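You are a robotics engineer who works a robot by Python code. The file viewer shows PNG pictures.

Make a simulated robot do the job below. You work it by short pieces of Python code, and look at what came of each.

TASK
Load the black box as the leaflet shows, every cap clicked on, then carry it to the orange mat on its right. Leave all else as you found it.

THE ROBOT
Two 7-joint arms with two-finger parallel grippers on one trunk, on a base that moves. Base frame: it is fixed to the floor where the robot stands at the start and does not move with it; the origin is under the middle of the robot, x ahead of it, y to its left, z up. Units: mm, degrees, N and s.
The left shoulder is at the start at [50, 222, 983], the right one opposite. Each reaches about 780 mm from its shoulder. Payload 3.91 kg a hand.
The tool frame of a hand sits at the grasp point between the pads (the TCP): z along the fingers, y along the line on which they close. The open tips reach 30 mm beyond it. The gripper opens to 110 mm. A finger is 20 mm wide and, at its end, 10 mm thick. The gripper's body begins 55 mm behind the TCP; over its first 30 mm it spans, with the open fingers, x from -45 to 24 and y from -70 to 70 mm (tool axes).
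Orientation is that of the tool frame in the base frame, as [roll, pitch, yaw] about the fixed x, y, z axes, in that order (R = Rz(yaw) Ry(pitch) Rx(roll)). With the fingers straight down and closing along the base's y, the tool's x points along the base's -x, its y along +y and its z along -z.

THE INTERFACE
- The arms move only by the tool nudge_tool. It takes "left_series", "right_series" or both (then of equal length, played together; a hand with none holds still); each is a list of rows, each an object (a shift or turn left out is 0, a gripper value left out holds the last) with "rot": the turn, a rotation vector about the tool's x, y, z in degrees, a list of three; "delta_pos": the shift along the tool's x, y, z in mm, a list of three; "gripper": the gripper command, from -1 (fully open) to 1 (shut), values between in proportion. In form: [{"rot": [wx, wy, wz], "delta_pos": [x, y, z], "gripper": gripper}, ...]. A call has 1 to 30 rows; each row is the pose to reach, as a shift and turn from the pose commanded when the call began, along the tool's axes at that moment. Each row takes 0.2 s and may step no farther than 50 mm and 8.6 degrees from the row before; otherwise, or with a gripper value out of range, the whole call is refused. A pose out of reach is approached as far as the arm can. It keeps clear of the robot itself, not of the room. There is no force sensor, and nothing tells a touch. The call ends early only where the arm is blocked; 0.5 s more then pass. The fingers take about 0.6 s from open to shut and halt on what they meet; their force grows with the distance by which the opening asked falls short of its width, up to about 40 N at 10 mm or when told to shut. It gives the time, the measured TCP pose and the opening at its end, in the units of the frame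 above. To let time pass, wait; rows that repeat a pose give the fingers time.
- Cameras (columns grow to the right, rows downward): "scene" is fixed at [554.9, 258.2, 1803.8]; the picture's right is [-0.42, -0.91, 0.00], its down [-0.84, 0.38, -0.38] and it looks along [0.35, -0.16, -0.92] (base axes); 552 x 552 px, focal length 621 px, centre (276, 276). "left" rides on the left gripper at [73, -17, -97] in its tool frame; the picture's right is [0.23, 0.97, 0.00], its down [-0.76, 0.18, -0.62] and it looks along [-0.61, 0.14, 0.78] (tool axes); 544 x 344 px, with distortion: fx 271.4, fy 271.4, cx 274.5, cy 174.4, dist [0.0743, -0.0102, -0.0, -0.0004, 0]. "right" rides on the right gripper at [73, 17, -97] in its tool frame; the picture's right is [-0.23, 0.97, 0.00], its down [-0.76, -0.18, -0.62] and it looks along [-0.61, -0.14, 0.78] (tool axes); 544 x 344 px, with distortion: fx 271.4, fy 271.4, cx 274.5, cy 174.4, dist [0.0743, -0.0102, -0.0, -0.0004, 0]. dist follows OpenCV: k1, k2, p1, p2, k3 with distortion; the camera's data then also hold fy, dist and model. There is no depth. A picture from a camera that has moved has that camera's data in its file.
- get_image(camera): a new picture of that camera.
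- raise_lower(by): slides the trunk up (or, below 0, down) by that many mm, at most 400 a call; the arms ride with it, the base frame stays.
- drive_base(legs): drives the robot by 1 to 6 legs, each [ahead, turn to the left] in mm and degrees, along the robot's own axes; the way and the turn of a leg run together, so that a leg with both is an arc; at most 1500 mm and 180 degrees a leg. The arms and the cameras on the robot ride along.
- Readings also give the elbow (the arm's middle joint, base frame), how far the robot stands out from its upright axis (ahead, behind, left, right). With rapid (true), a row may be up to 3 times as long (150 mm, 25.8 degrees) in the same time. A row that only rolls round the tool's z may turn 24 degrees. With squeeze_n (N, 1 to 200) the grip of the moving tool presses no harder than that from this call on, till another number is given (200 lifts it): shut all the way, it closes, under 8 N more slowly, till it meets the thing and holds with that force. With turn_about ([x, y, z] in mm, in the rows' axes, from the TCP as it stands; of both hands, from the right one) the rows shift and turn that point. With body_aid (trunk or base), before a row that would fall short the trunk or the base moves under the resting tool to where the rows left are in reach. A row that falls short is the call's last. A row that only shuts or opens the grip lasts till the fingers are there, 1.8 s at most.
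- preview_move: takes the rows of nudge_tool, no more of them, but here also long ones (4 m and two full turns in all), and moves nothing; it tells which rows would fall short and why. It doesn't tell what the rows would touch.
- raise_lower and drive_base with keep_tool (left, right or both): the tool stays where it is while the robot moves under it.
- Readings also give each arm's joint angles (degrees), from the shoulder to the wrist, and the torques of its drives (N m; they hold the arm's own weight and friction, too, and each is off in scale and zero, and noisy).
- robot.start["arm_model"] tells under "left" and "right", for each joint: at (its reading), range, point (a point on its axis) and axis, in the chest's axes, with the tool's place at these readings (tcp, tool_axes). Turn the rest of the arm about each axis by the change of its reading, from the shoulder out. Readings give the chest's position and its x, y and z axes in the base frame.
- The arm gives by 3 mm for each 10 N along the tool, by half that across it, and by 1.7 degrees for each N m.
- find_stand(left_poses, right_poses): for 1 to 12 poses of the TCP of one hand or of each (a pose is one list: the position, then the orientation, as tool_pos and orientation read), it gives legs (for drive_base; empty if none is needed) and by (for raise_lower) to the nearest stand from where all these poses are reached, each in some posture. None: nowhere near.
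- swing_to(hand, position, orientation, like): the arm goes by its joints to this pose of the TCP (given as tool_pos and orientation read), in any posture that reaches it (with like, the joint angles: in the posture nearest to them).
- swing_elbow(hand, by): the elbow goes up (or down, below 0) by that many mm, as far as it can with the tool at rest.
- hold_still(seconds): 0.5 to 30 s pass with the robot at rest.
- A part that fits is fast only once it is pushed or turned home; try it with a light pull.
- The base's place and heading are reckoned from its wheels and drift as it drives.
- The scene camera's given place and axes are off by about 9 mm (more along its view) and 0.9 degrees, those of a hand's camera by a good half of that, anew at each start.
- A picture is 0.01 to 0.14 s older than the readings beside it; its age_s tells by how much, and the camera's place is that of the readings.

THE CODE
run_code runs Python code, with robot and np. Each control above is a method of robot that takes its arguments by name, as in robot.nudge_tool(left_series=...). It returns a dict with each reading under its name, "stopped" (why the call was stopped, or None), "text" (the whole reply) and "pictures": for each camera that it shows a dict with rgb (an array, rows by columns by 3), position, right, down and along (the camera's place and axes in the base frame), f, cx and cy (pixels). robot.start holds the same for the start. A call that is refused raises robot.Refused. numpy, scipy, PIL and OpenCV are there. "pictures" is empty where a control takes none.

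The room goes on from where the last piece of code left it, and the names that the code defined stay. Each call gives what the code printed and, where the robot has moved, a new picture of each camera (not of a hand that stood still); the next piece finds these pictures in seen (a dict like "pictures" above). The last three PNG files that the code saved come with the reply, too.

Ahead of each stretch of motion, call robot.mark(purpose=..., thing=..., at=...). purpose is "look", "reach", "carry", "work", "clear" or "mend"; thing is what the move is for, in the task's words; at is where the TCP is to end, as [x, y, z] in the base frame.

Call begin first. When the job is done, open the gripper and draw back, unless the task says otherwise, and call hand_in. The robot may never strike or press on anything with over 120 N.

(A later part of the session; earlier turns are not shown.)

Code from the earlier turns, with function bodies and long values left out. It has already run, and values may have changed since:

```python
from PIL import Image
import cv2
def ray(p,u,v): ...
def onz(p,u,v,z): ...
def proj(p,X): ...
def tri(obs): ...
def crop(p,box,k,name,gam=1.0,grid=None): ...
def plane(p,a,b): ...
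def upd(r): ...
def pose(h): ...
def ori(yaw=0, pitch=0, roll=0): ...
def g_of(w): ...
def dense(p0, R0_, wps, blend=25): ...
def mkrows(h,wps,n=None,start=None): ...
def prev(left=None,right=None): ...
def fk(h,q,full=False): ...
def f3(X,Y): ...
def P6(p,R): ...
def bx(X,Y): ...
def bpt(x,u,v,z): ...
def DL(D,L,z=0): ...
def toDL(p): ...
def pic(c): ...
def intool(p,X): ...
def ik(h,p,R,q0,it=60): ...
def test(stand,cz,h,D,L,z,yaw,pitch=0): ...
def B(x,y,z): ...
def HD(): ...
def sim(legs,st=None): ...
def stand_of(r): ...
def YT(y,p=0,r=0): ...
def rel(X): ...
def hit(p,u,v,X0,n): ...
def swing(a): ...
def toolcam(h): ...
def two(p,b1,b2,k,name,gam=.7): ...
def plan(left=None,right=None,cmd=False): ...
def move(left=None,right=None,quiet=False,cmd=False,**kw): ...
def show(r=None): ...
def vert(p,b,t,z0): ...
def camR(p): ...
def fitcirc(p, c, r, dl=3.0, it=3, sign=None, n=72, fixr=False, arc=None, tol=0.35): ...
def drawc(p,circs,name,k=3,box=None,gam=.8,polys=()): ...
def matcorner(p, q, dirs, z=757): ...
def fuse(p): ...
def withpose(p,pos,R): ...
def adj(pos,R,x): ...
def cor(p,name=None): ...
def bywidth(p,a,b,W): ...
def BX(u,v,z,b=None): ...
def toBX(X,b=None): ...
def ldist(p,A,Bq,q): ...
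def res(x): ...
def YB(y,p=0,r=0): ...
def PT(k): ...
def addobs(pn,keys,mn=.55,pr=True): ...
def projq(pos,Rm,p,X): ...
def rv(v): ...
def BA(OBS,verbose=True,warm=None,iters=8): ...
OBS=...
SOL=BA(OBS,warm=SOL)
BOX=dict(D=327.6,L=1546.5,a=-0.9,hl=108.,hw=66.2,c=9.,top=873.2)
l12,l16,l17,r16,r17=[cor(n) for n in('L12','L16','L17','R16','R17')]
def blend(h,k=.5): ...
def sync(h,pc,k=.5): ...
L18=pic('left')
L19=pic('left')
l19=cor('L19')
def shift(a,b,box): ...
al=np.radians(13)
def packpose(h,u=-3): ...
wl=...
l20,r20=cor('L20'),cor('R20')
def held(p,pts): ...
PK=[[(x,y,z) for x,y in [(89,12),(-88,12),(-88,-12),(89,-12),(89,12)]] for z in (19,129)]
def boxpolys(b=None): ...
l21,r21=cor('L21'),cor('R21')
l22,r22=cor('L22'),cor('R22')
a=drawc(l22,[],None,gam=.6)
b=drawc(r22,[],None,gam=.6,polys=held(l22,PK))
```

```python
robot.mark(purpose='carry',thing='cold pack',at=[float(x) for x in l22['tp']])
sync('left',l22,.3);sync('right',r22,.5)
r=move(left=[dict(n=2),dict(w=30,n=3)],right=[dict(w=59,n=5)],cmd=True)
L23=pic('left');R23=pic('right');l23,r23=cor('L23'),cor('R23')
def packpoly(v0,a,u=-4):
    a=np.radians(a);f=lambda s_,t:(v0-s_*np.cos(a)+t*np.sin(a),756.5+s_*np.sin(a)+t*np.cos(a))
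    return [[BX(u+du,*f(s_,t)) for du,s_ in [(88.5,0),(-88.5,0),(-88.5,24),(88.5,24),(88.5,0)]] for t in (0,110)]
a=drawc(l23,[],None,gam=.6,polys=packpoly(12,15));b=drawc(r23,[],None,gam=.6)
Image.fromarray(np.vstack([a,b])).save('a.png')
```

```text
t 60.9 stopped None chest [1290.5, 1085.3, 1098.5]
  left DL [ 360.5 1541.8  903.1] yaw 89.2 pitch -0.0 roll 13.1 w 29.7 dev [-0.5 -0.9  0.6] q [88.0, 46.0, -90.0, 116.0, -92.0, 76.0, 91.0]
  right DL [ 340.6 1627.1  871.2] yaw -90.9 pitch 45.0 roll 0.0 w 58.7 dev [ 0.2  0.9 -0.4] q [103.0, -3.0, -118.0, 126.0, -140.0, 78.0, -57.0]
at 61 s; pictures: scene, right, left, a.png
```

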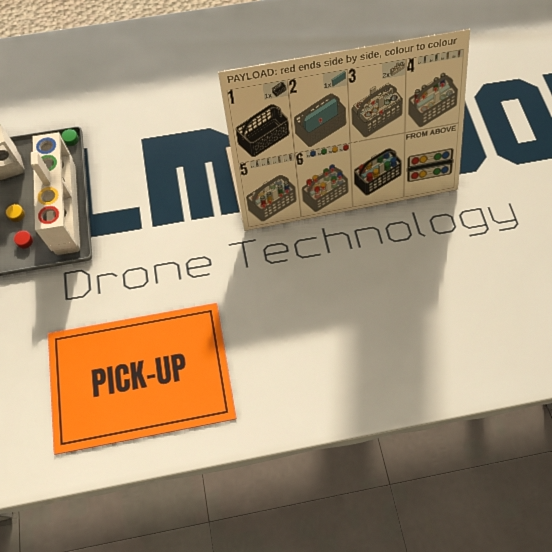

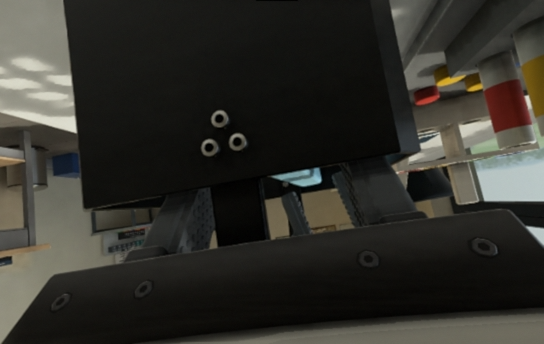

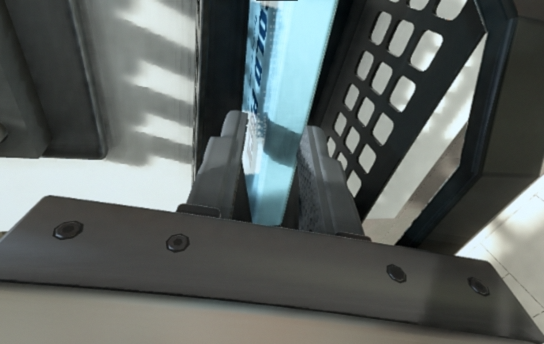

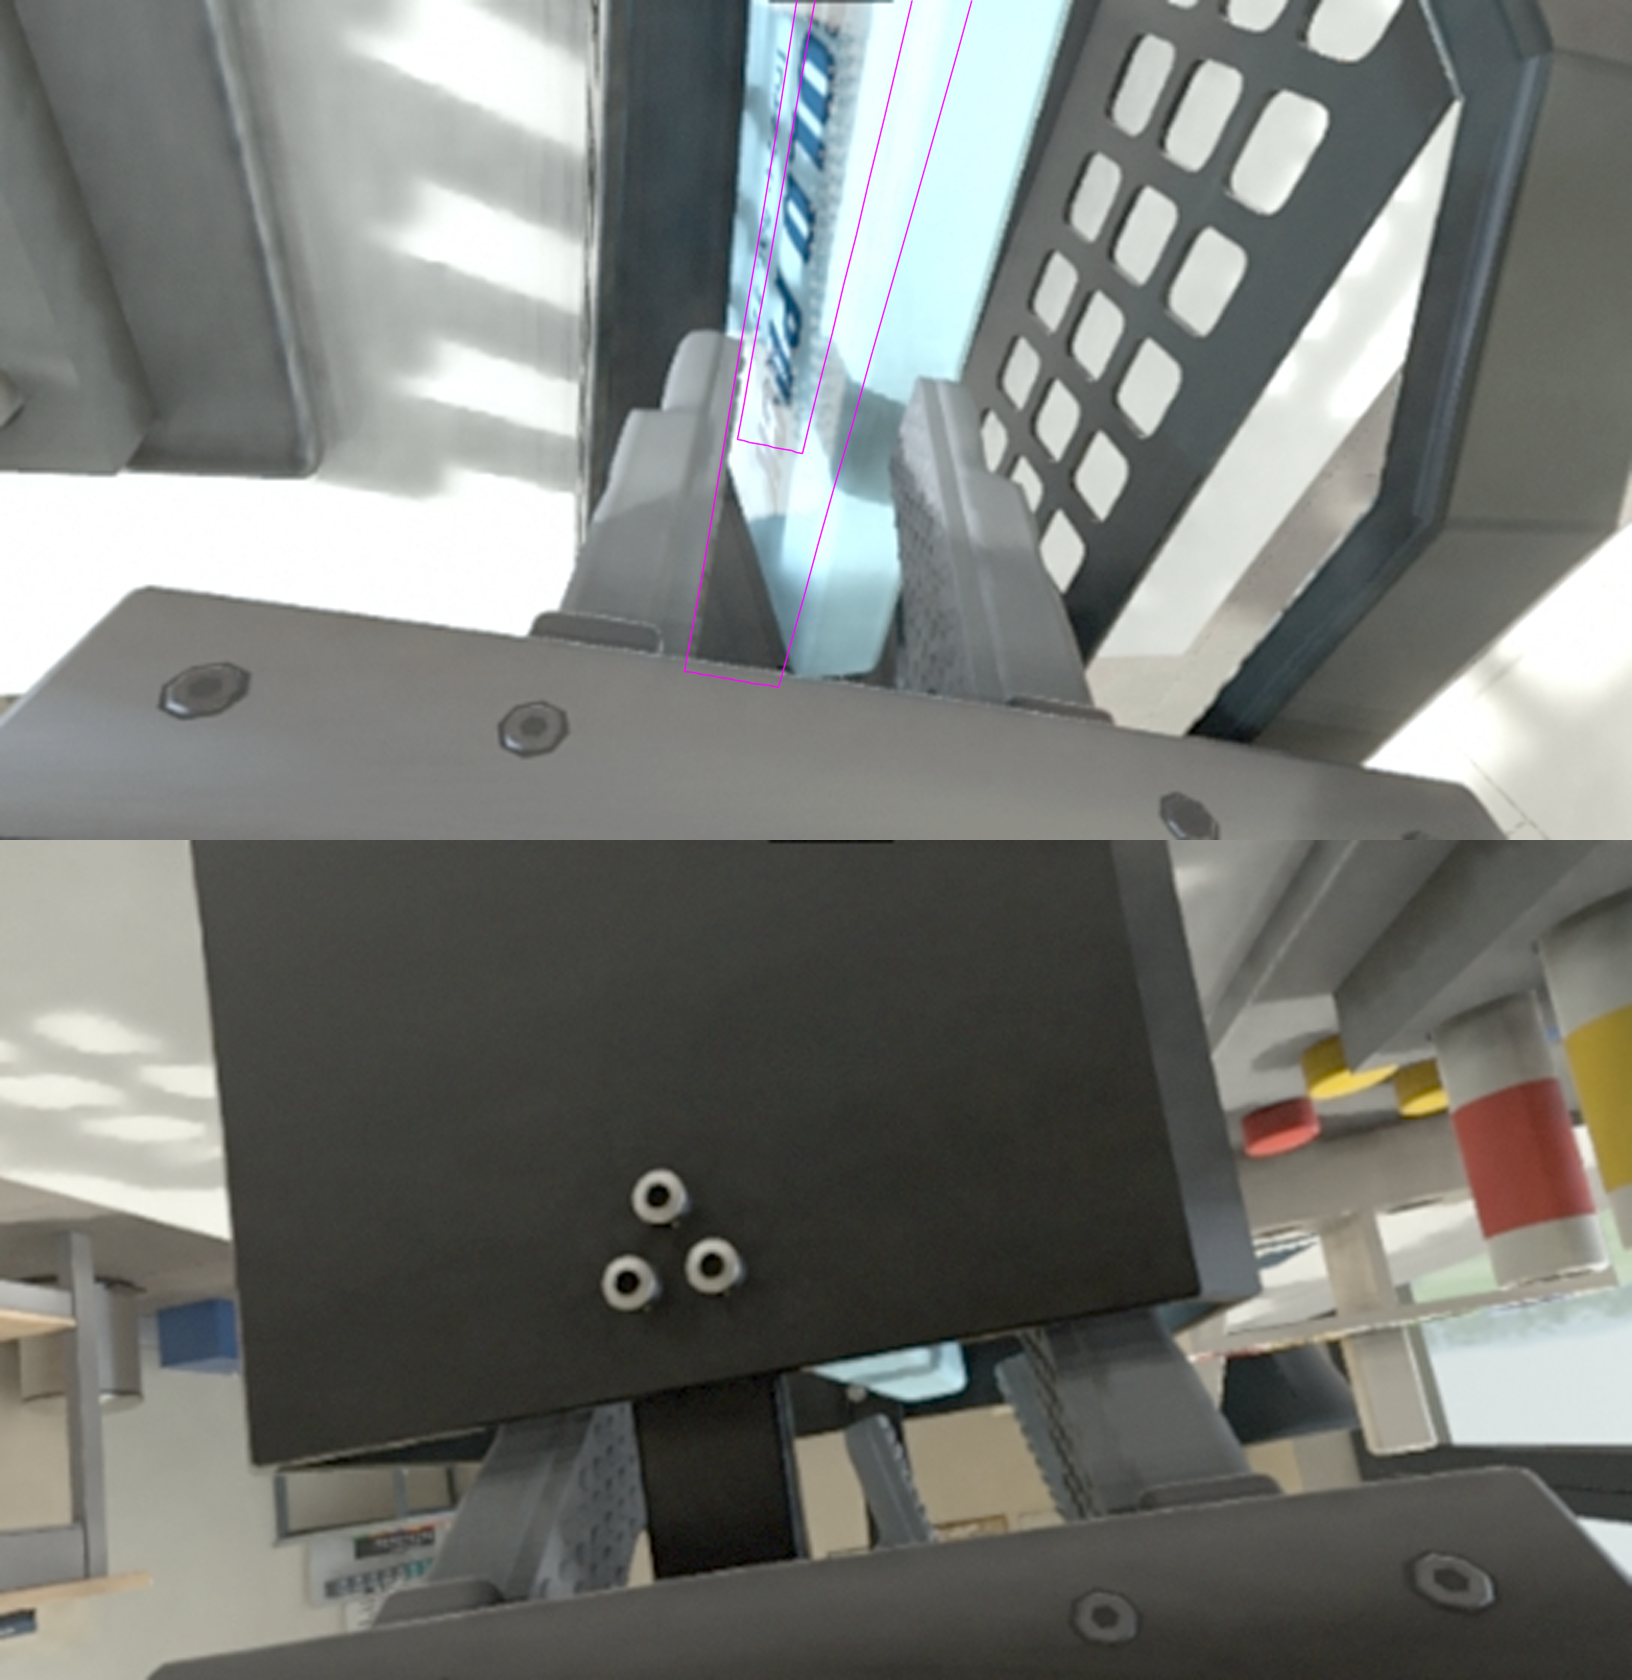

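```python
L24=pic('left');l24=cor('L24')
crop(L24,(200,0,400,240),5,'a.png',1.3,10)
print('bottom outer',[toBX(onz(l24,*q,757)) for q in [(249,1),(243,105)]])
print('top inner',[toBX(onz(l24,*q,864)) for q in [(358,1),(322,120),(292,222)]])
print('top outer',[toBX(onz(l24,*q,864)) for q in [(290,1),(264,222)]])
```

```text
bottom outer [array([-45.5,  28.7, 757. ]), array([ 37.4,  21.5, 757. ])]
top inner [array([-68.6,  -1.1, 864. ]), array([ -9.3,  -5. , 864. ]), array([ 83.8, -11.3, 864. ])]
top outer [array([-63.,  30., 864.]), array([ 82.8,  12.6, 864. ])]
at 61 s; pictures: a.png
```

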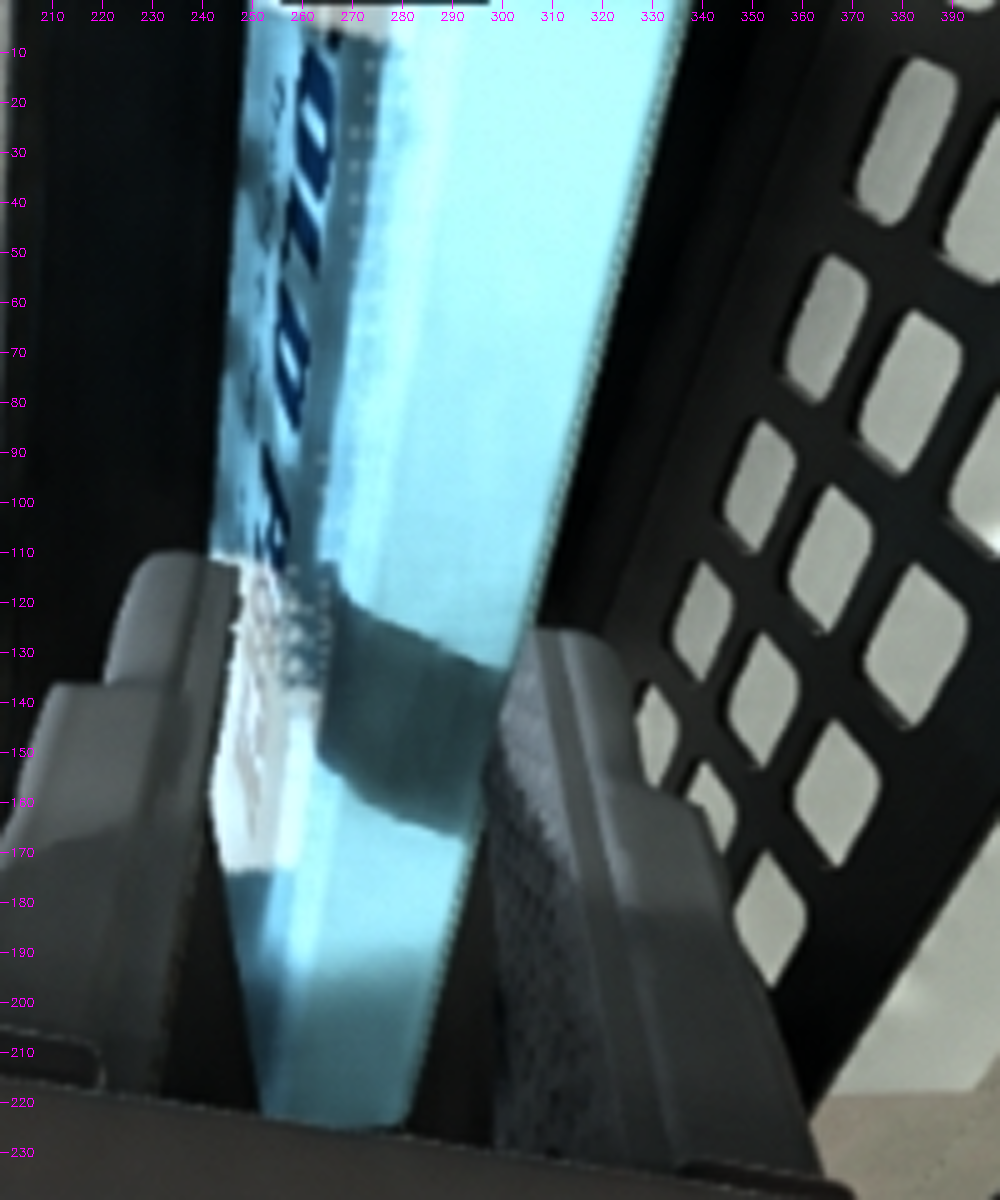

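```python
print('top inner',[toBX(onz(l24,*q,864)) for q in [(337,1),(307,120),(281,223)]],'outer',toBX(onz(l24,252,222,864)))
robot.mark(purpose='work',thing='cold pack',at=[float(x) for x in BX(79,0,872)])
r=move(left=[dict(packpose(80),v=25),dict(p=BX(-15,55,1010),R=YB(90,0,4),v=20),dict(n=2)],right=[dict(p=BX(79,6,872),w=46,n=2),dict(p=BX(79,2,872),w=35,n=2),dict(p=BX(79,0,872),w=26,n=2),dict(w=0,n=2)],cmd=True)
L25=pic('left');R25=pic('right');l25,r25=cor('L25'),cor('R25')
a=drawc(l25,[],None,gam=.9,polys=packpoly(12,0)+boxpolys());b=drawc(r25,[],None,gam=.6)
Image.fromarray(np.vstack([a,b])).save('a.png')
```

```text
top inner [array([-66.8,   8.8, 864. ]), array([ -8.4,   4.5, 864. ]), array([ 84.7,  -2. , 864. ])] outer [ 82.4  22.3 864. ]
t 63.8 stopped None chest [1290.5, 1085.1, 1098.5]
  left DL [ 381.1 1532.1 1008.2] yaw 89.2 pitch -0.2 roll 4.2 w 29.7 dev [-1.3  1.4 -1.8] q [100.0, 43.0, -84.0, 109.0, -78.0, 96.0, 89.0]
  right DL [ 327.5 1625.7  872.9] yaw -91.1 pitch 44.8 roll -0.1 w 23.9 dev [-1.4  0.3  0.9] q [104.0, -1.0, -119.0, 127.0, -141.0, 77.0, -58.0]
at 64 s; pictures: scene, right, left, a.png
```

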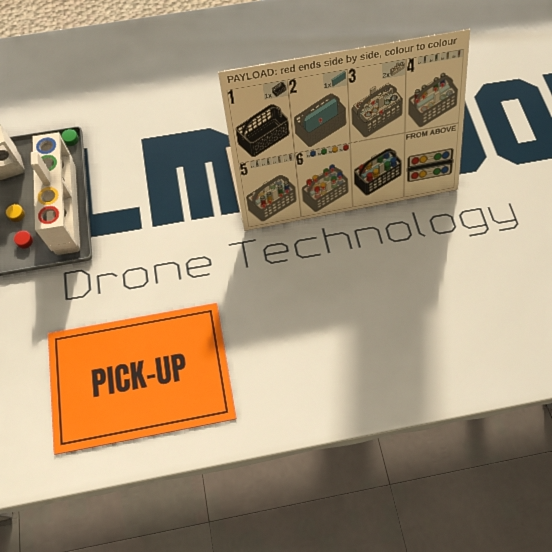

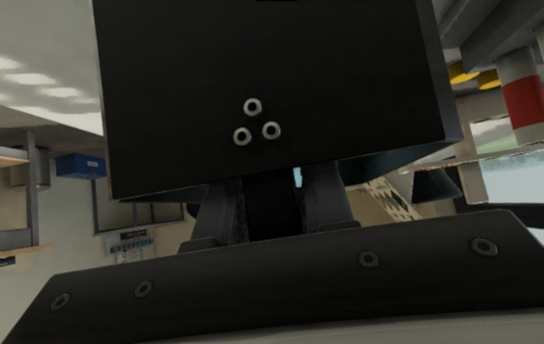

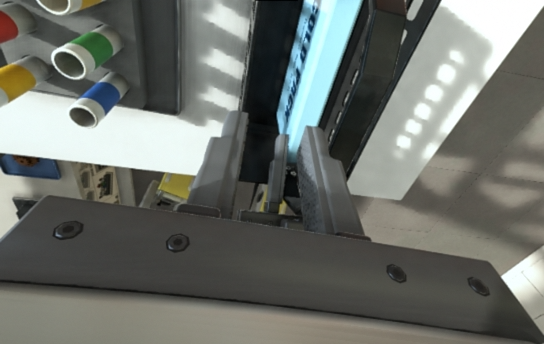

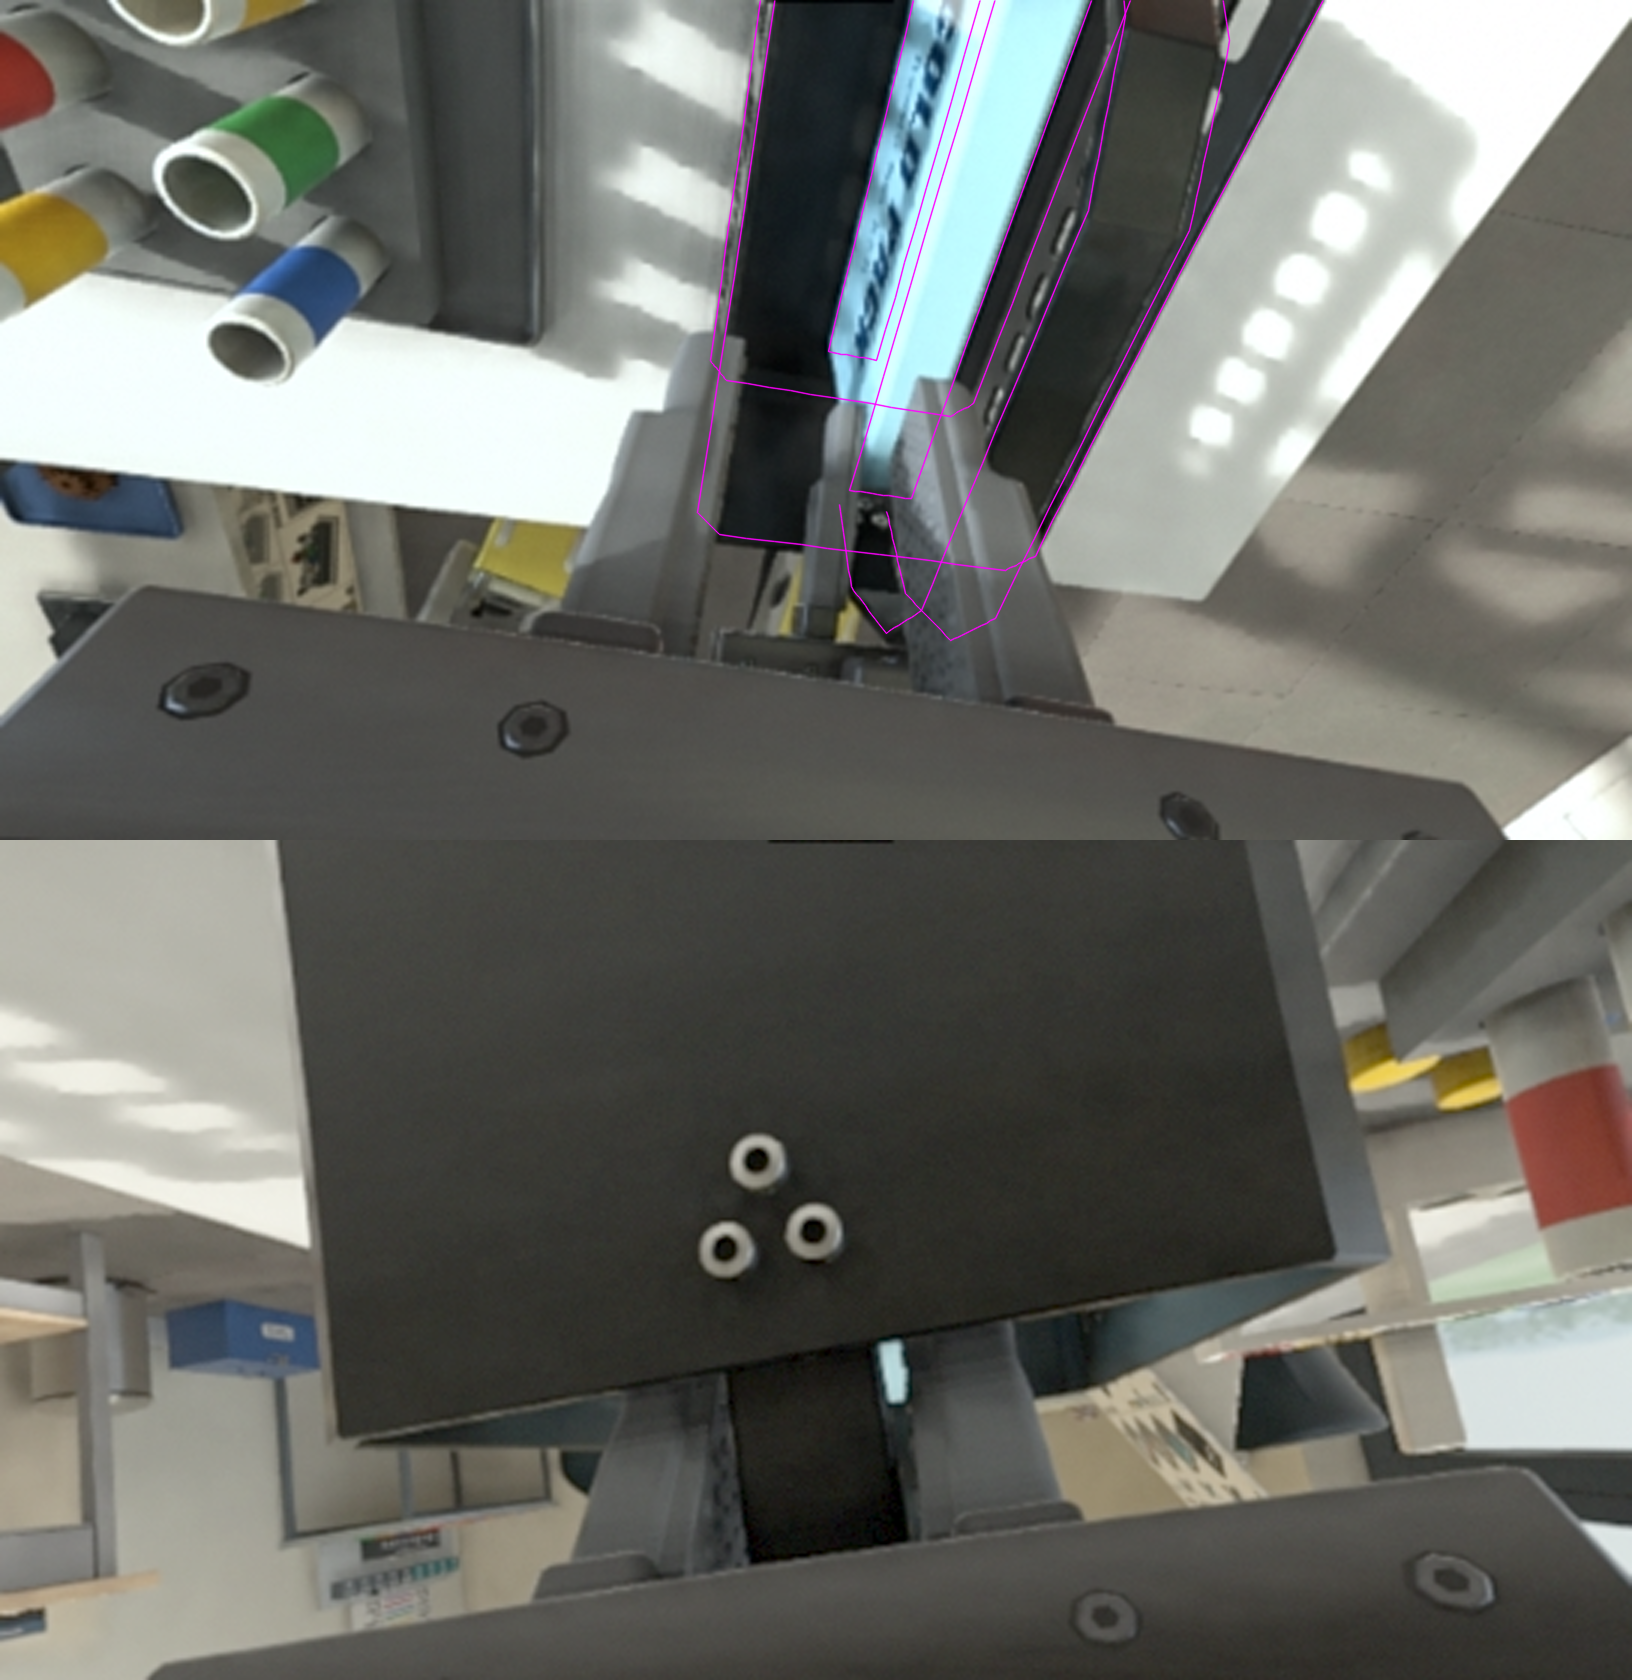

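```python
sync('left',l25,.5);sync('right',r25,.3)
robot.mark(purpose='reach',thing='rack',at=[float(x) for x in DL(681,1419,923)])
r=move(left=[dict(p=DL(560,1460,1020),R=YT(97),w=34),dict(p=DL(683,1408,985),R=YT(100.6))],
       right=[dict(w=44,n=2),dict(p=BX(128,0,922),v=30),dict(p=BX(140,0,990),R=YB(-90,30),w=110,v=30)],cmd=True)
L26=pic('left');R26=pic('right');l26,r26=cor('L26'),cor('R26')
cs=addobs('L26',['r2Y','r2R','r2G','tG2','tB2','tR2','tY2','tR1','tY1','cG2','cB2'])
a=drawc(l26,cs,None,gam=.9);b=drawc(r26,[],None,gam=.6,polys=packpoly(12,0)+boxpolys())
Image.fromarray(np.vstack([a,b])).save('a.png')
```

```text
t 66.0 stopped None chest [1290.0, 1086.0, 1103.7]
  left DL [ 684.5 1407.2  982.6] yaw 100.5 pitch -0.0 roll 0.1 w 33.6 dev [ 1.5 -0.8 -2.4] q [96.0, 78.0, -84.0, 90.0, -89.0, 102.0, 45.0]
  right DL [ 331.3 1685.1  989.9] yaw -90.7 pitch 29.9 roll 0.1 w 109.5 dev [ 1.5 -1.4 -0.1] q [116.0, 9.0, -94.0, 133.0, -101.0, 80.0, -74.0]
L26 r2Y [1.  1.2 0. ] r 18.05 in 0.57 | L26 r2R [0.9 1.4 0. ] r 18.01 in 0.90 | L26 r2G [0.8 0.9 0. ] r 18.08 in 1.00 | L26 tG2 [-2.7 -3.   0. ] r 9.69 in 0.17 | L26 tB2 [0.9 1.3 0. ] r 9.44 in 0.61 | L26 tR2 [0.7 1.5 0. ] r 9.48 in 0.79 | L26 tY2 [-0.6  2.7  0. ] r 10.05 in 0.57 | L26 tR1 [0.1 1.1 0. ] r 10.12 in 0.75 | L26 tY1 [2.4 1.2 0. ] r 10.71 in 0.22 | L26 cG2 [ 0.4 -0.3  0. ] r 13.37 in 0.36 | L26 cB2 [ 0.8 -1.5  0. ] r 15.45 in 0.47 |
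at 66 s; pictures: scene, right, left, a.png
```

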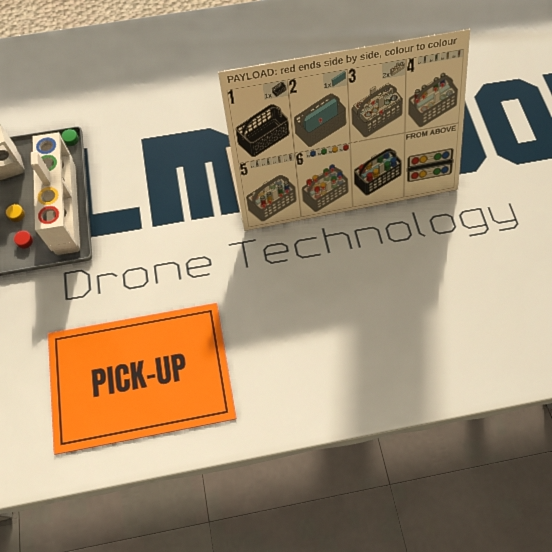

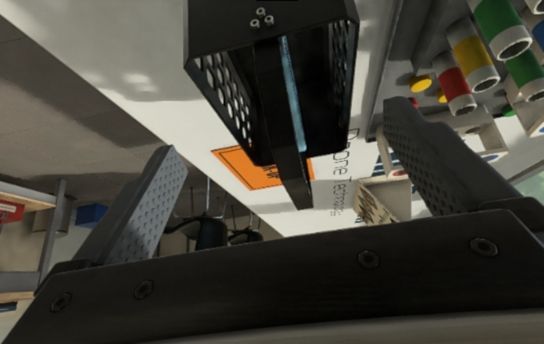

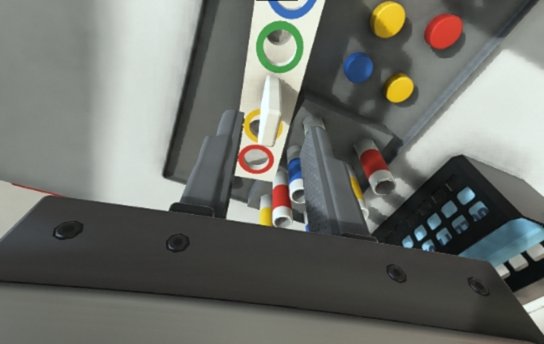

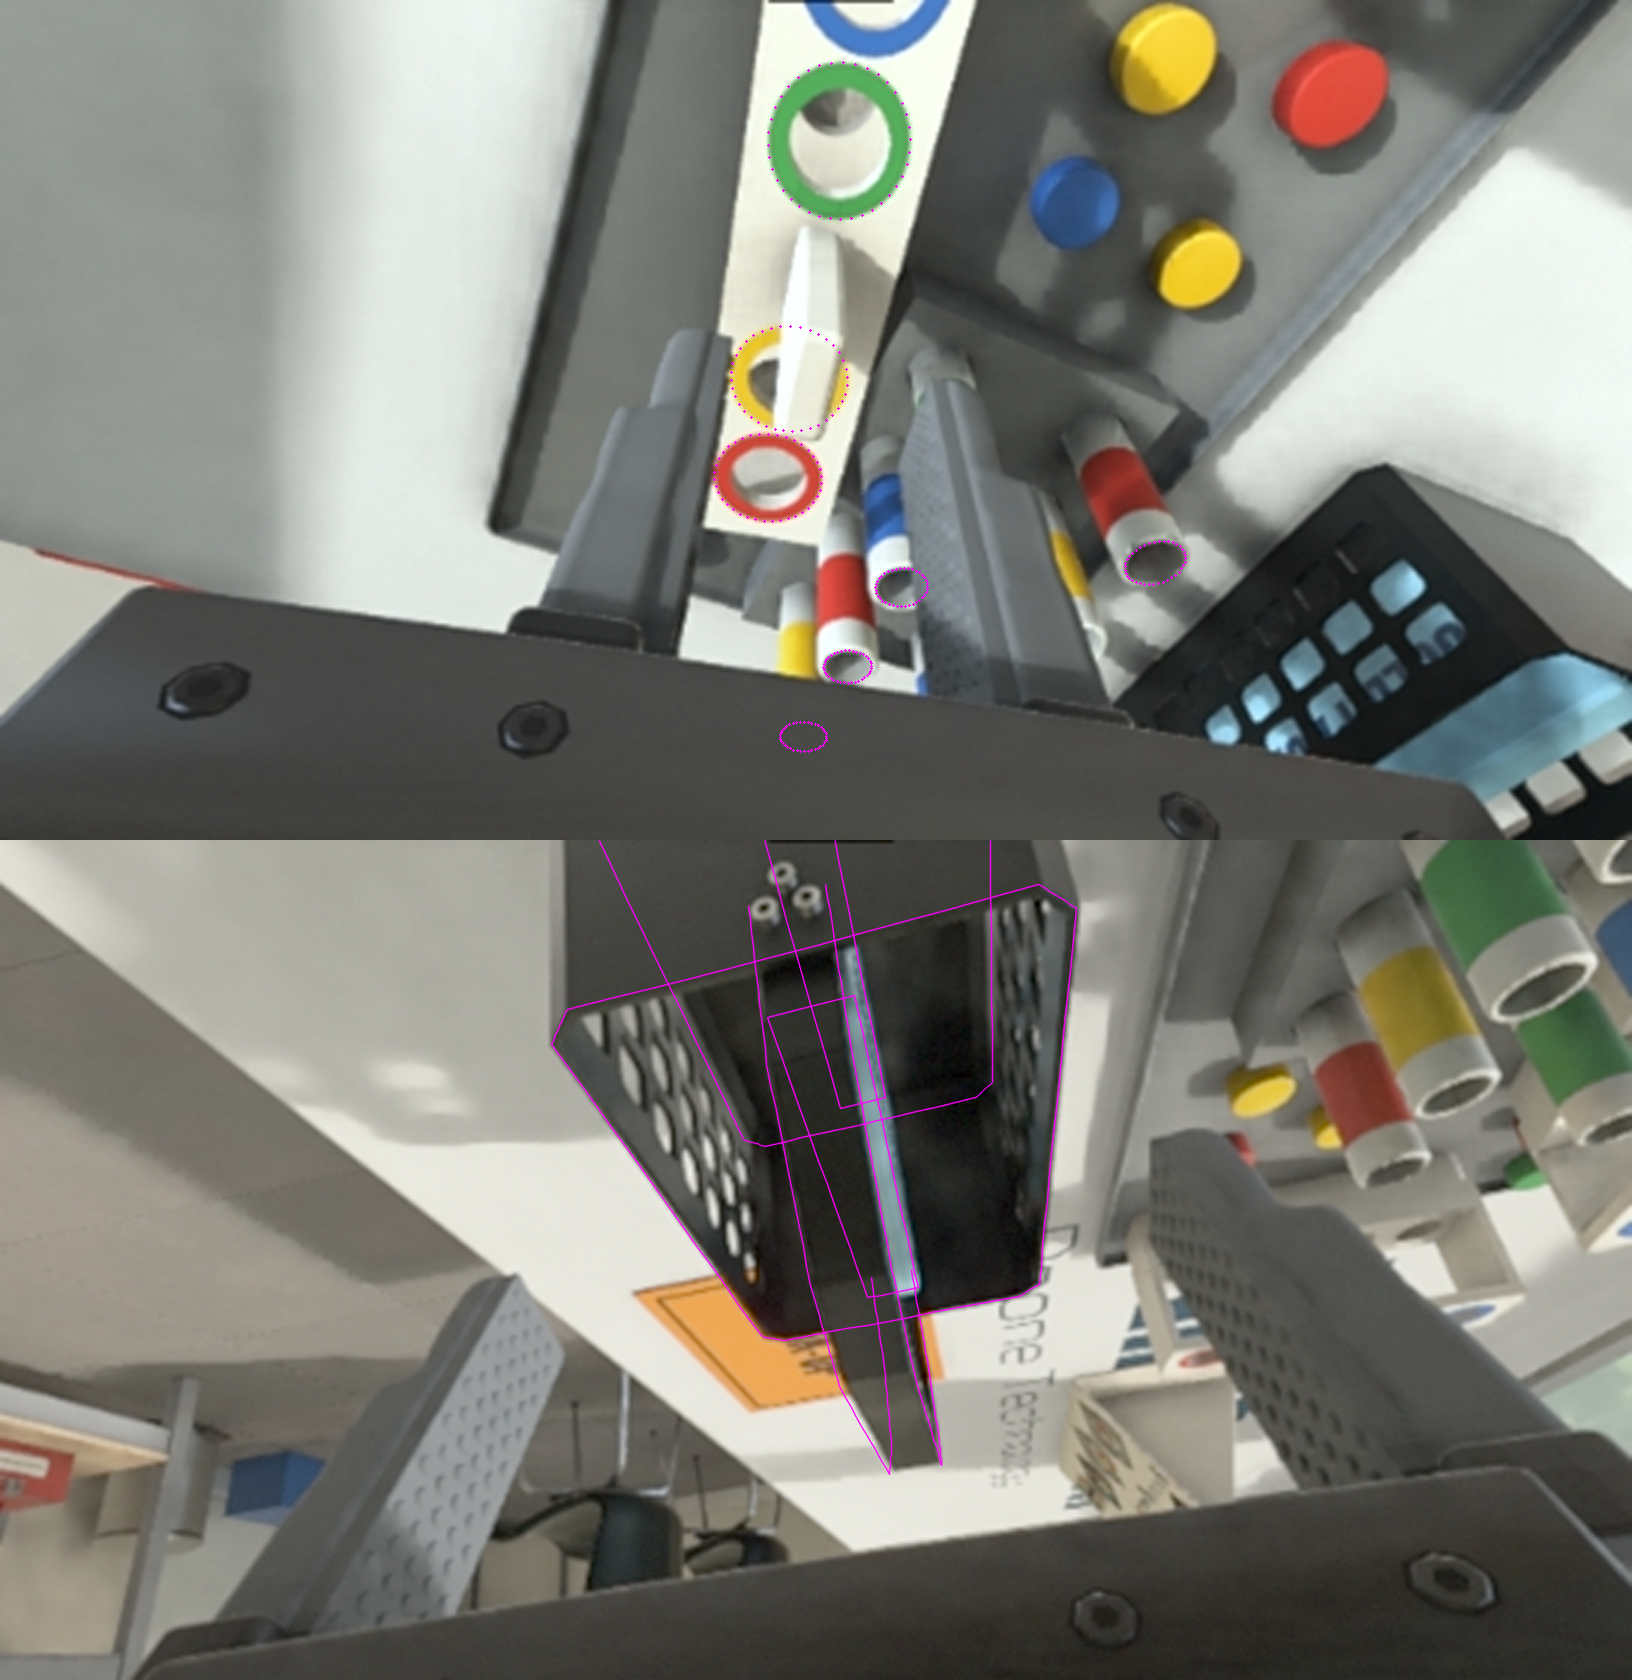

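```python
OBS=[o for o in OBS if not(o[0]=='L26' and o[1]=='tY2')]
addobs('L26',['cY1','cR1','cB1','cY2'])
SOL=BA(OBS,warm=SOL);l26=cor('L26');print(toDL(l26['tp']))
f=fitcirc(l26,PT('r2G'),12,dl=2);print('hole',f)
for k in('tB2','tR1'):print('tube outer',fitcirc(l17,PT(k),11.3,dl=1,sign=(-1,-1,-1)))
c2=(PT('r2B')+PT('r2G')+PT('r2Y')+PT('r2R'))/4;d=toDL(PT('r2R'))-toDL(PT('r2B'));a2=np.degrees(np.arctan2(d[1],d[0]));print(toDL(c2),a2,np.linalg.norm(d))
sync('left',l26,.7)
c2[2]=923
r=move(left=[dict(p=c2+[0,0,35],R=YT(a2),w=28,v=30),dict(p=c2,v=18),dict(w=0,n=2)],cmd=True)
L27=pic('left');l27=cor('L27');print(toDL(l27['tp']))
crop(L27,(120,0,420,240),4,'a.png',1.2,10)
```

```text
L26 cY1 [1. 1. 0.] r 14.71 in 0.90 | L26 cR1 [1.4 0.9 0. ] r 14.68 in 0.93 | L26 cB1 [0.1 0.9 0. ] r 13.76 in 0.71 | L26 cY2 [1.  1.1 0. ] r 14.59 in 0.85 | 
left [1.91, 1.2, -3.32, 0.1, -0.57, 0.33] +- [0.26, 0.38, 0.59, 0.09, 0.08, 0.07]
right [0.85, -1.92, -0.88, -0.01, -0.44, -0.08] +- [0.23, 0.38, 0.59, 0.08, 0.08, 0.07]
scene [2.05, 3.46, 13.18, 0.98, 0.08, 0.3] +- [4.61, 4.53, 3.11, 0.21, 0.26, 0.33]
fing [9.69, 29.86, 0.69] +- [0.08, 0.47, 0.14]
stA [39.68, -21.68, -0.2] +- [3.21, 2.75, 0.36]
stB [35.64, -12.54, 0.42] +- [1.97, 1.71, 0.27]
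stC [10.8, -2.89, 1.16] +- [1.3, 1.45, 0.16]
stD [-0.35, -0.71, 0.01] +- [0.86, 0.9, 0.12]
{'b': (np.float64(873.3), np.float64(0.8), np.float64(10.0)), 'c': (np.float64(768.3), np.float64(0.8), np.float64(14.68)), 'g': (np.float64(758.6), np.float64(2.2), np.float64(10.0)), 'm': (np.float64(752.6), np.float64(1.2), np.float64(10.0)), 'r': (np.float64(859.3), np.float64(0.7), np.float64(17.83)), 't': (np.float64(865.0), np.float64(0.7), np.float64(9.51))}
2 rms 0.5843333830717968 worst [(('L26', 'cB1r'), np.float64(3.4)), (('L26', 'tR1r'), np.float64(-2.9)), (('right', 'tip'), np.float64(2.5)), (('L17', 'tB1r'), np.float64(-2.5)), (('R17', 'tY1r'), np.float64(2.3)), (('R17', 'r1Br'), np.float64(2.2))]
[ 683.4 1406.2  982.9]
hole (array([1434.7,  459.3,  859.3]), np.float64(12.759168515795428), np.float64(0.9027777777777778), 0.14547349602967793)
tube outer (array([1386.4,  600.1,  865. ]), np.float64(12.059375066780772), np.float64(0.6388888888888888), 0.19234323706415637)
tube outer None
[ 681.3 1419.1  859.3] 100.66052582300321 143.8126654796616
t 67.0 stopped None chest [1289.3, 1089.0, 1103.7]
  left DL [ 679.7 1418.8  945.9] yaw 100.7 pitch -1.4 roll 0.5 w 11.0 dev [-1.6 -0.3 22.9] q [91.0, 81.0, -85.0, 96.0, -90.0, 94.0, 47.0]
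  right DL [ 330.  1688.3  990.2] yaw -90.8 pitch 30.1 roll 0.2 w 109.5 dev [0.2 1.8 0.2] q [115.0, 9.0, -94.0, 133.0, -101.0, 80.0, -74.0]
[ 679.9 1419.1  946. ]
at 67 s; pictures: scene, left, a.png
```

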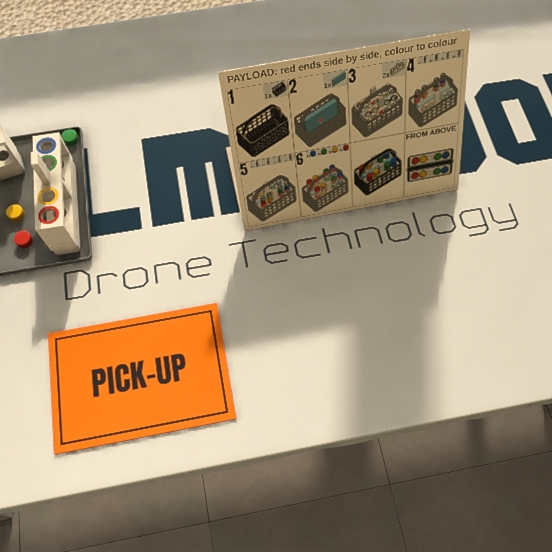

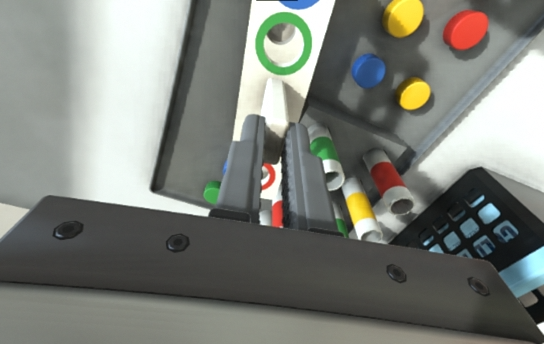

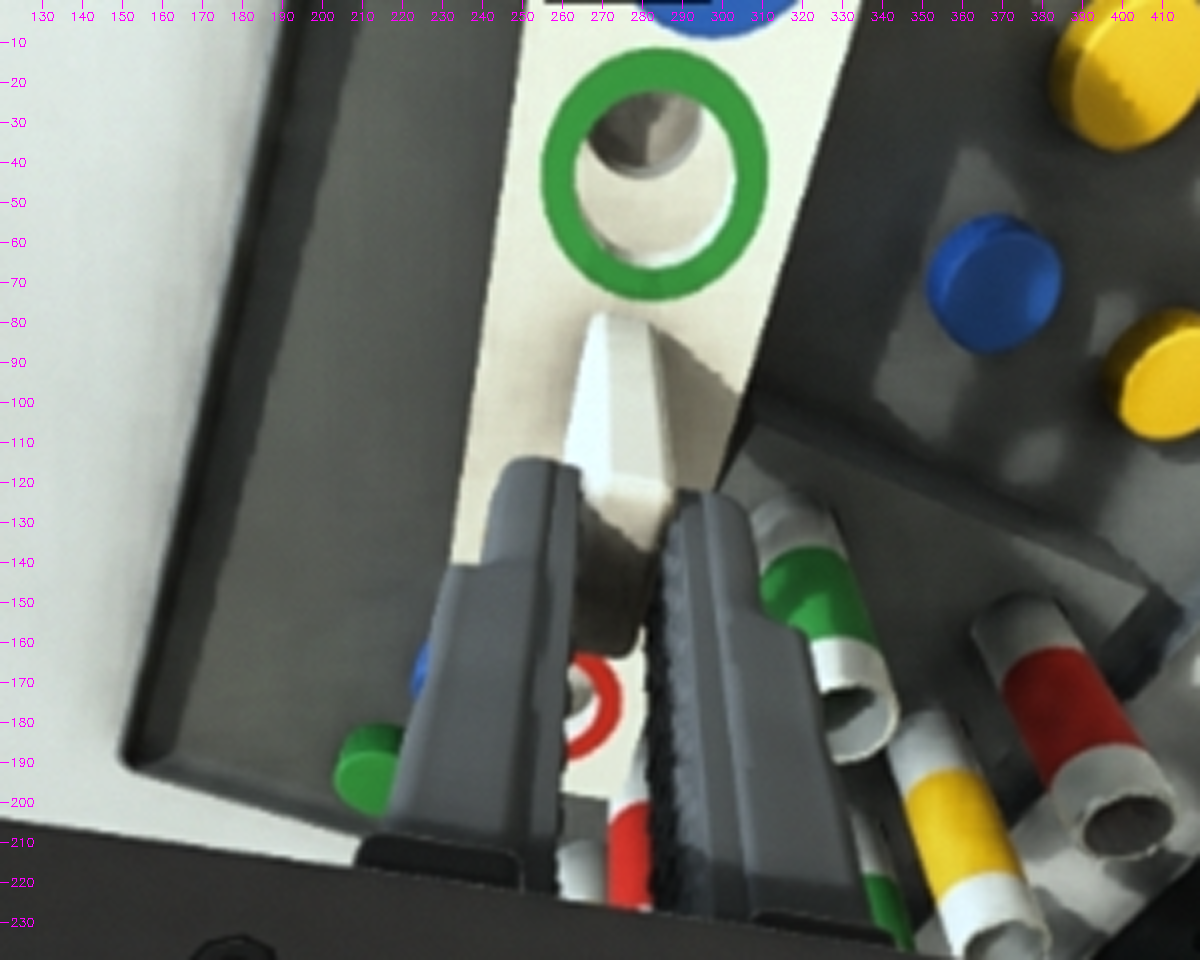

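```python
robot.mark(purpose='mend',thing='rack',at=[float(x) for x in c2])
r=move(left=[dict(p=c2+[0,0,22],v=22),dict(n=1),dict(w=28,n=2),dict(p=c2,v=11)],cmd=True)
L28=pic('left');l28=cor('L28');print(toDL(l28['tp']))
addobs('L28',['r2G','cY2','cB1','tR1','tG2','cR1','cY1'])
crop(L28,(120,0,420,240),4,'a.png',1.2,10)
```

```text
t 68.8 stopped None chest [1290.4, 1085.4, 1103.5]
  left DL [ 681.7 1421.3  921.6] yaw 100.7 pitch 0.1 roll 0.1 w 28.3 dev [ 0.4  2.2 -1.4] q [88.0, 81.0, -86.0, 96.0, -90.0, 92.0, 47.0]
  right DL [ 330.  1685.1  989.3] yaw -90.9 pitch 29.9 roll 0.1 w 109.5 dev [ 0.2 -1.4 -0.7] q [115.0, 9.0, -94.0, 133.0, -101.0, 80.0, -74.0]
[ 681.6 1421.5  921.7]
L28 r2G [-0.3  1.2  0. ] r 17.93 in 1.00 | L28 cY2 [0.4 0.7 0. ] r 14.62 in 0.94 | L28 cB1 [0.4 1.  0. ] r 14.46 in 0.79 | L28 tR1 [1.3 0.2 0. ] r 9.65 in 0.93 | L28 tG2 [-0.5  0.3  0. ] r 10.07 in 0.32 | L28 cR1 [0.4 0.9 0. ] r 14.66 in 0.97 | L28 cY1 [0. 1. 0.] r 14.64 in 0.65 |
at 69 s; pictures: scene, right, left, a.png
```

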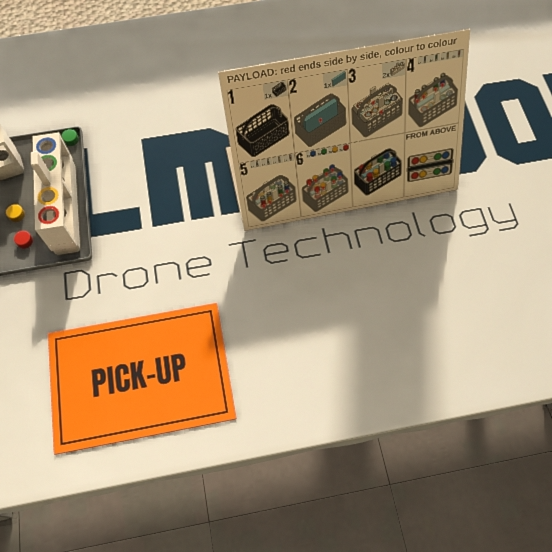

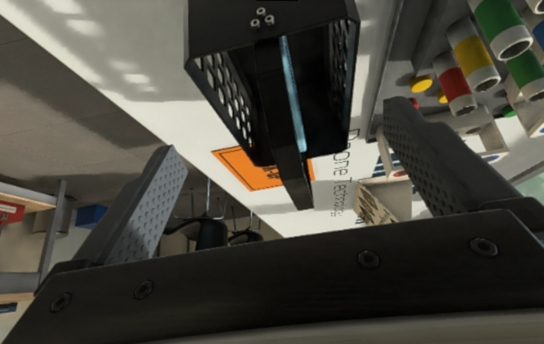

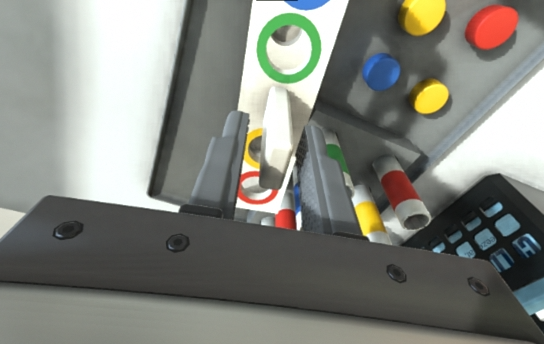

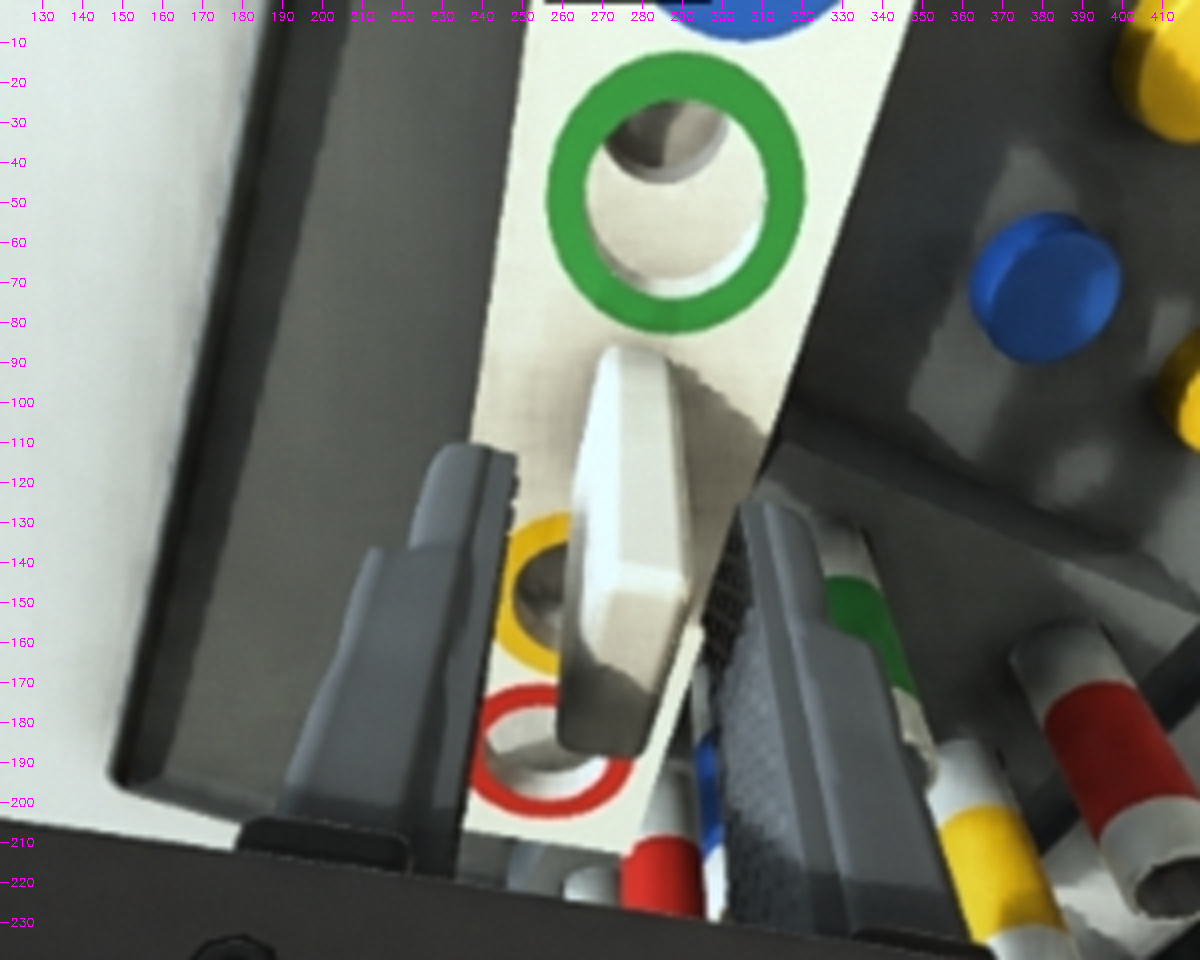

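```python
robot.mark(purpose='reach',thing='rack',at=[float(x) for x in c2])
sync('left',l28,.5)
r=move(left=[dict(w=0,n=1)],cmd=True)
L29=pic('left');l29=cor('L29')
zt=l29['tp'][2];print(toDL(l29['tp']))
for k in('r2G','r2R'):
    f=fitcirc(l29,PT(k),17.9);print(k,intool(l29,f[0]),f[1:])
wl=[dict(p=c2+[0,0,25],v=20),dict(p=c2+[0,0,125]),dict(p=DL(560,1480,1115),R=YT(96)),dict(p=BX(0,70,1143),R=YB(90)),dict(p=BX(0,-46,1143)),dict(p=BX(0,-42,1110),v=30),dict(p=BX(0,-39,1058),v=26)]
prev(left=wl+[dict(p=BX(0,-39,923))])
```

```text
t 69.3 stopped None chest [1290.4, 1085.4, 1103.5]
  left DL [ 681.8 1421.5  921.6] yaw 100.7 pitch 0.1 roll 0.1 w 11.5 dev [ 0.3  1.1 -0.7] q [88.0, 81.0, -86.0, 96.0, -90.0, 92.0, 47.0]
  right DL [ 330.  1685.2  989.3] yaw -90.9 pitch 29.9 roll 0.1 w 109.5 dev [ 0.2 -1.3 -0.7] q [115.0, 9.0, -94.0, 133.0, -101.0, 80.0, -74.0]
[ 681.7 1421.6  921.7]
r2G [35.4  0.1 62.4] (np.float64(17.972849801053307), np.float64(1.0), 0.05439916278537784)
r2R [-68.6  -3.   62.7] (np.float64(21.118728543047578), np.float64(0.3055555555555556), 0.1804992254205997)
every row is in reach
at 69 s; pictures: scene, left
```

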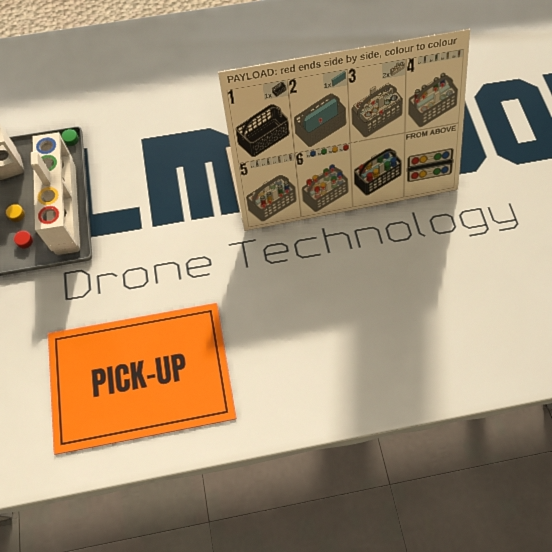

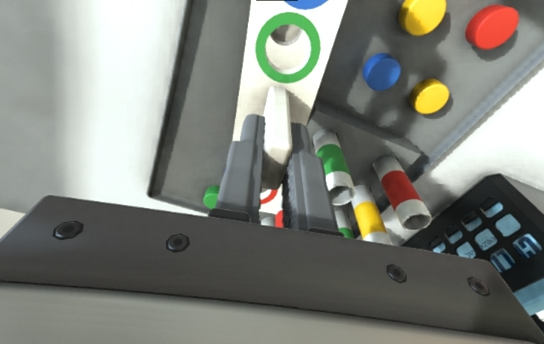

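```python
RK=[[(x+1.6,y,z) for x,y in [(97,23.5),(-97,23.5),(-97,-23.5),(97,-23.5),(97,23.5)]] for z in (62.4,166)]
wl=[dict(p=c2+[0,0,25],v=20),dict(p=c2+[0,0,135]),dict(p=DL(560,1480,1120),R=YT(96)),dict(p=BX(1.6,70,1146),R=YB(90)),dict(p=BX(1.6,-15,1146)),dict(p=BX(1.6,-50,1140),v=25),dict(p=BX(1.6,-46,1105),v=25),dict(p=BX(1.6,-39,1052),v=26)]
robot.mark(purpose='carry',thing='rack',at=[float(x) for x in BX(0,-39,923)])
r=move(left=wl,cmd=True)
L30=pic('left');R30=pic('right');l30,r30=cor('L30'),cor('R30');print(toBX(l30['tp']))
a=drawc(l30,[],None,gam=.6,polys=packpoly(12,0)+boxpolys()+held(l30,RK));b=drawc(r30,[],None,gam=.6,polys=boxpolys()[1:2]+held(l30,RK))
Image.fromarray(np.vstack([a,b])).save('a.png')
```

```text
t 73.5 stopped None chest [1289.5, 1085.9, 1101.3]
  left DL [ 288.8 1550.5 1052.1] yaw 89.1 pitch -0.0 roll 0.0 w 11.5 dev [0.2 1.8 0.1] q [120.0, 21.0, -101.0, 92.0, -63.0, 89.0, 89.0]
  right DL [ 329.4 1685.5  989.4] yaw -90.9 pitch 29.9 roll 0.1 w 109.5 dev [-0.4 -1.  -0.6] q [116.0, 9.0, -94.0, 133.0, -100.0, 80.0, -74.0]
[   3.4  -38.8 1051.8]
at 73 s; pictures: scene, left, a.png
```

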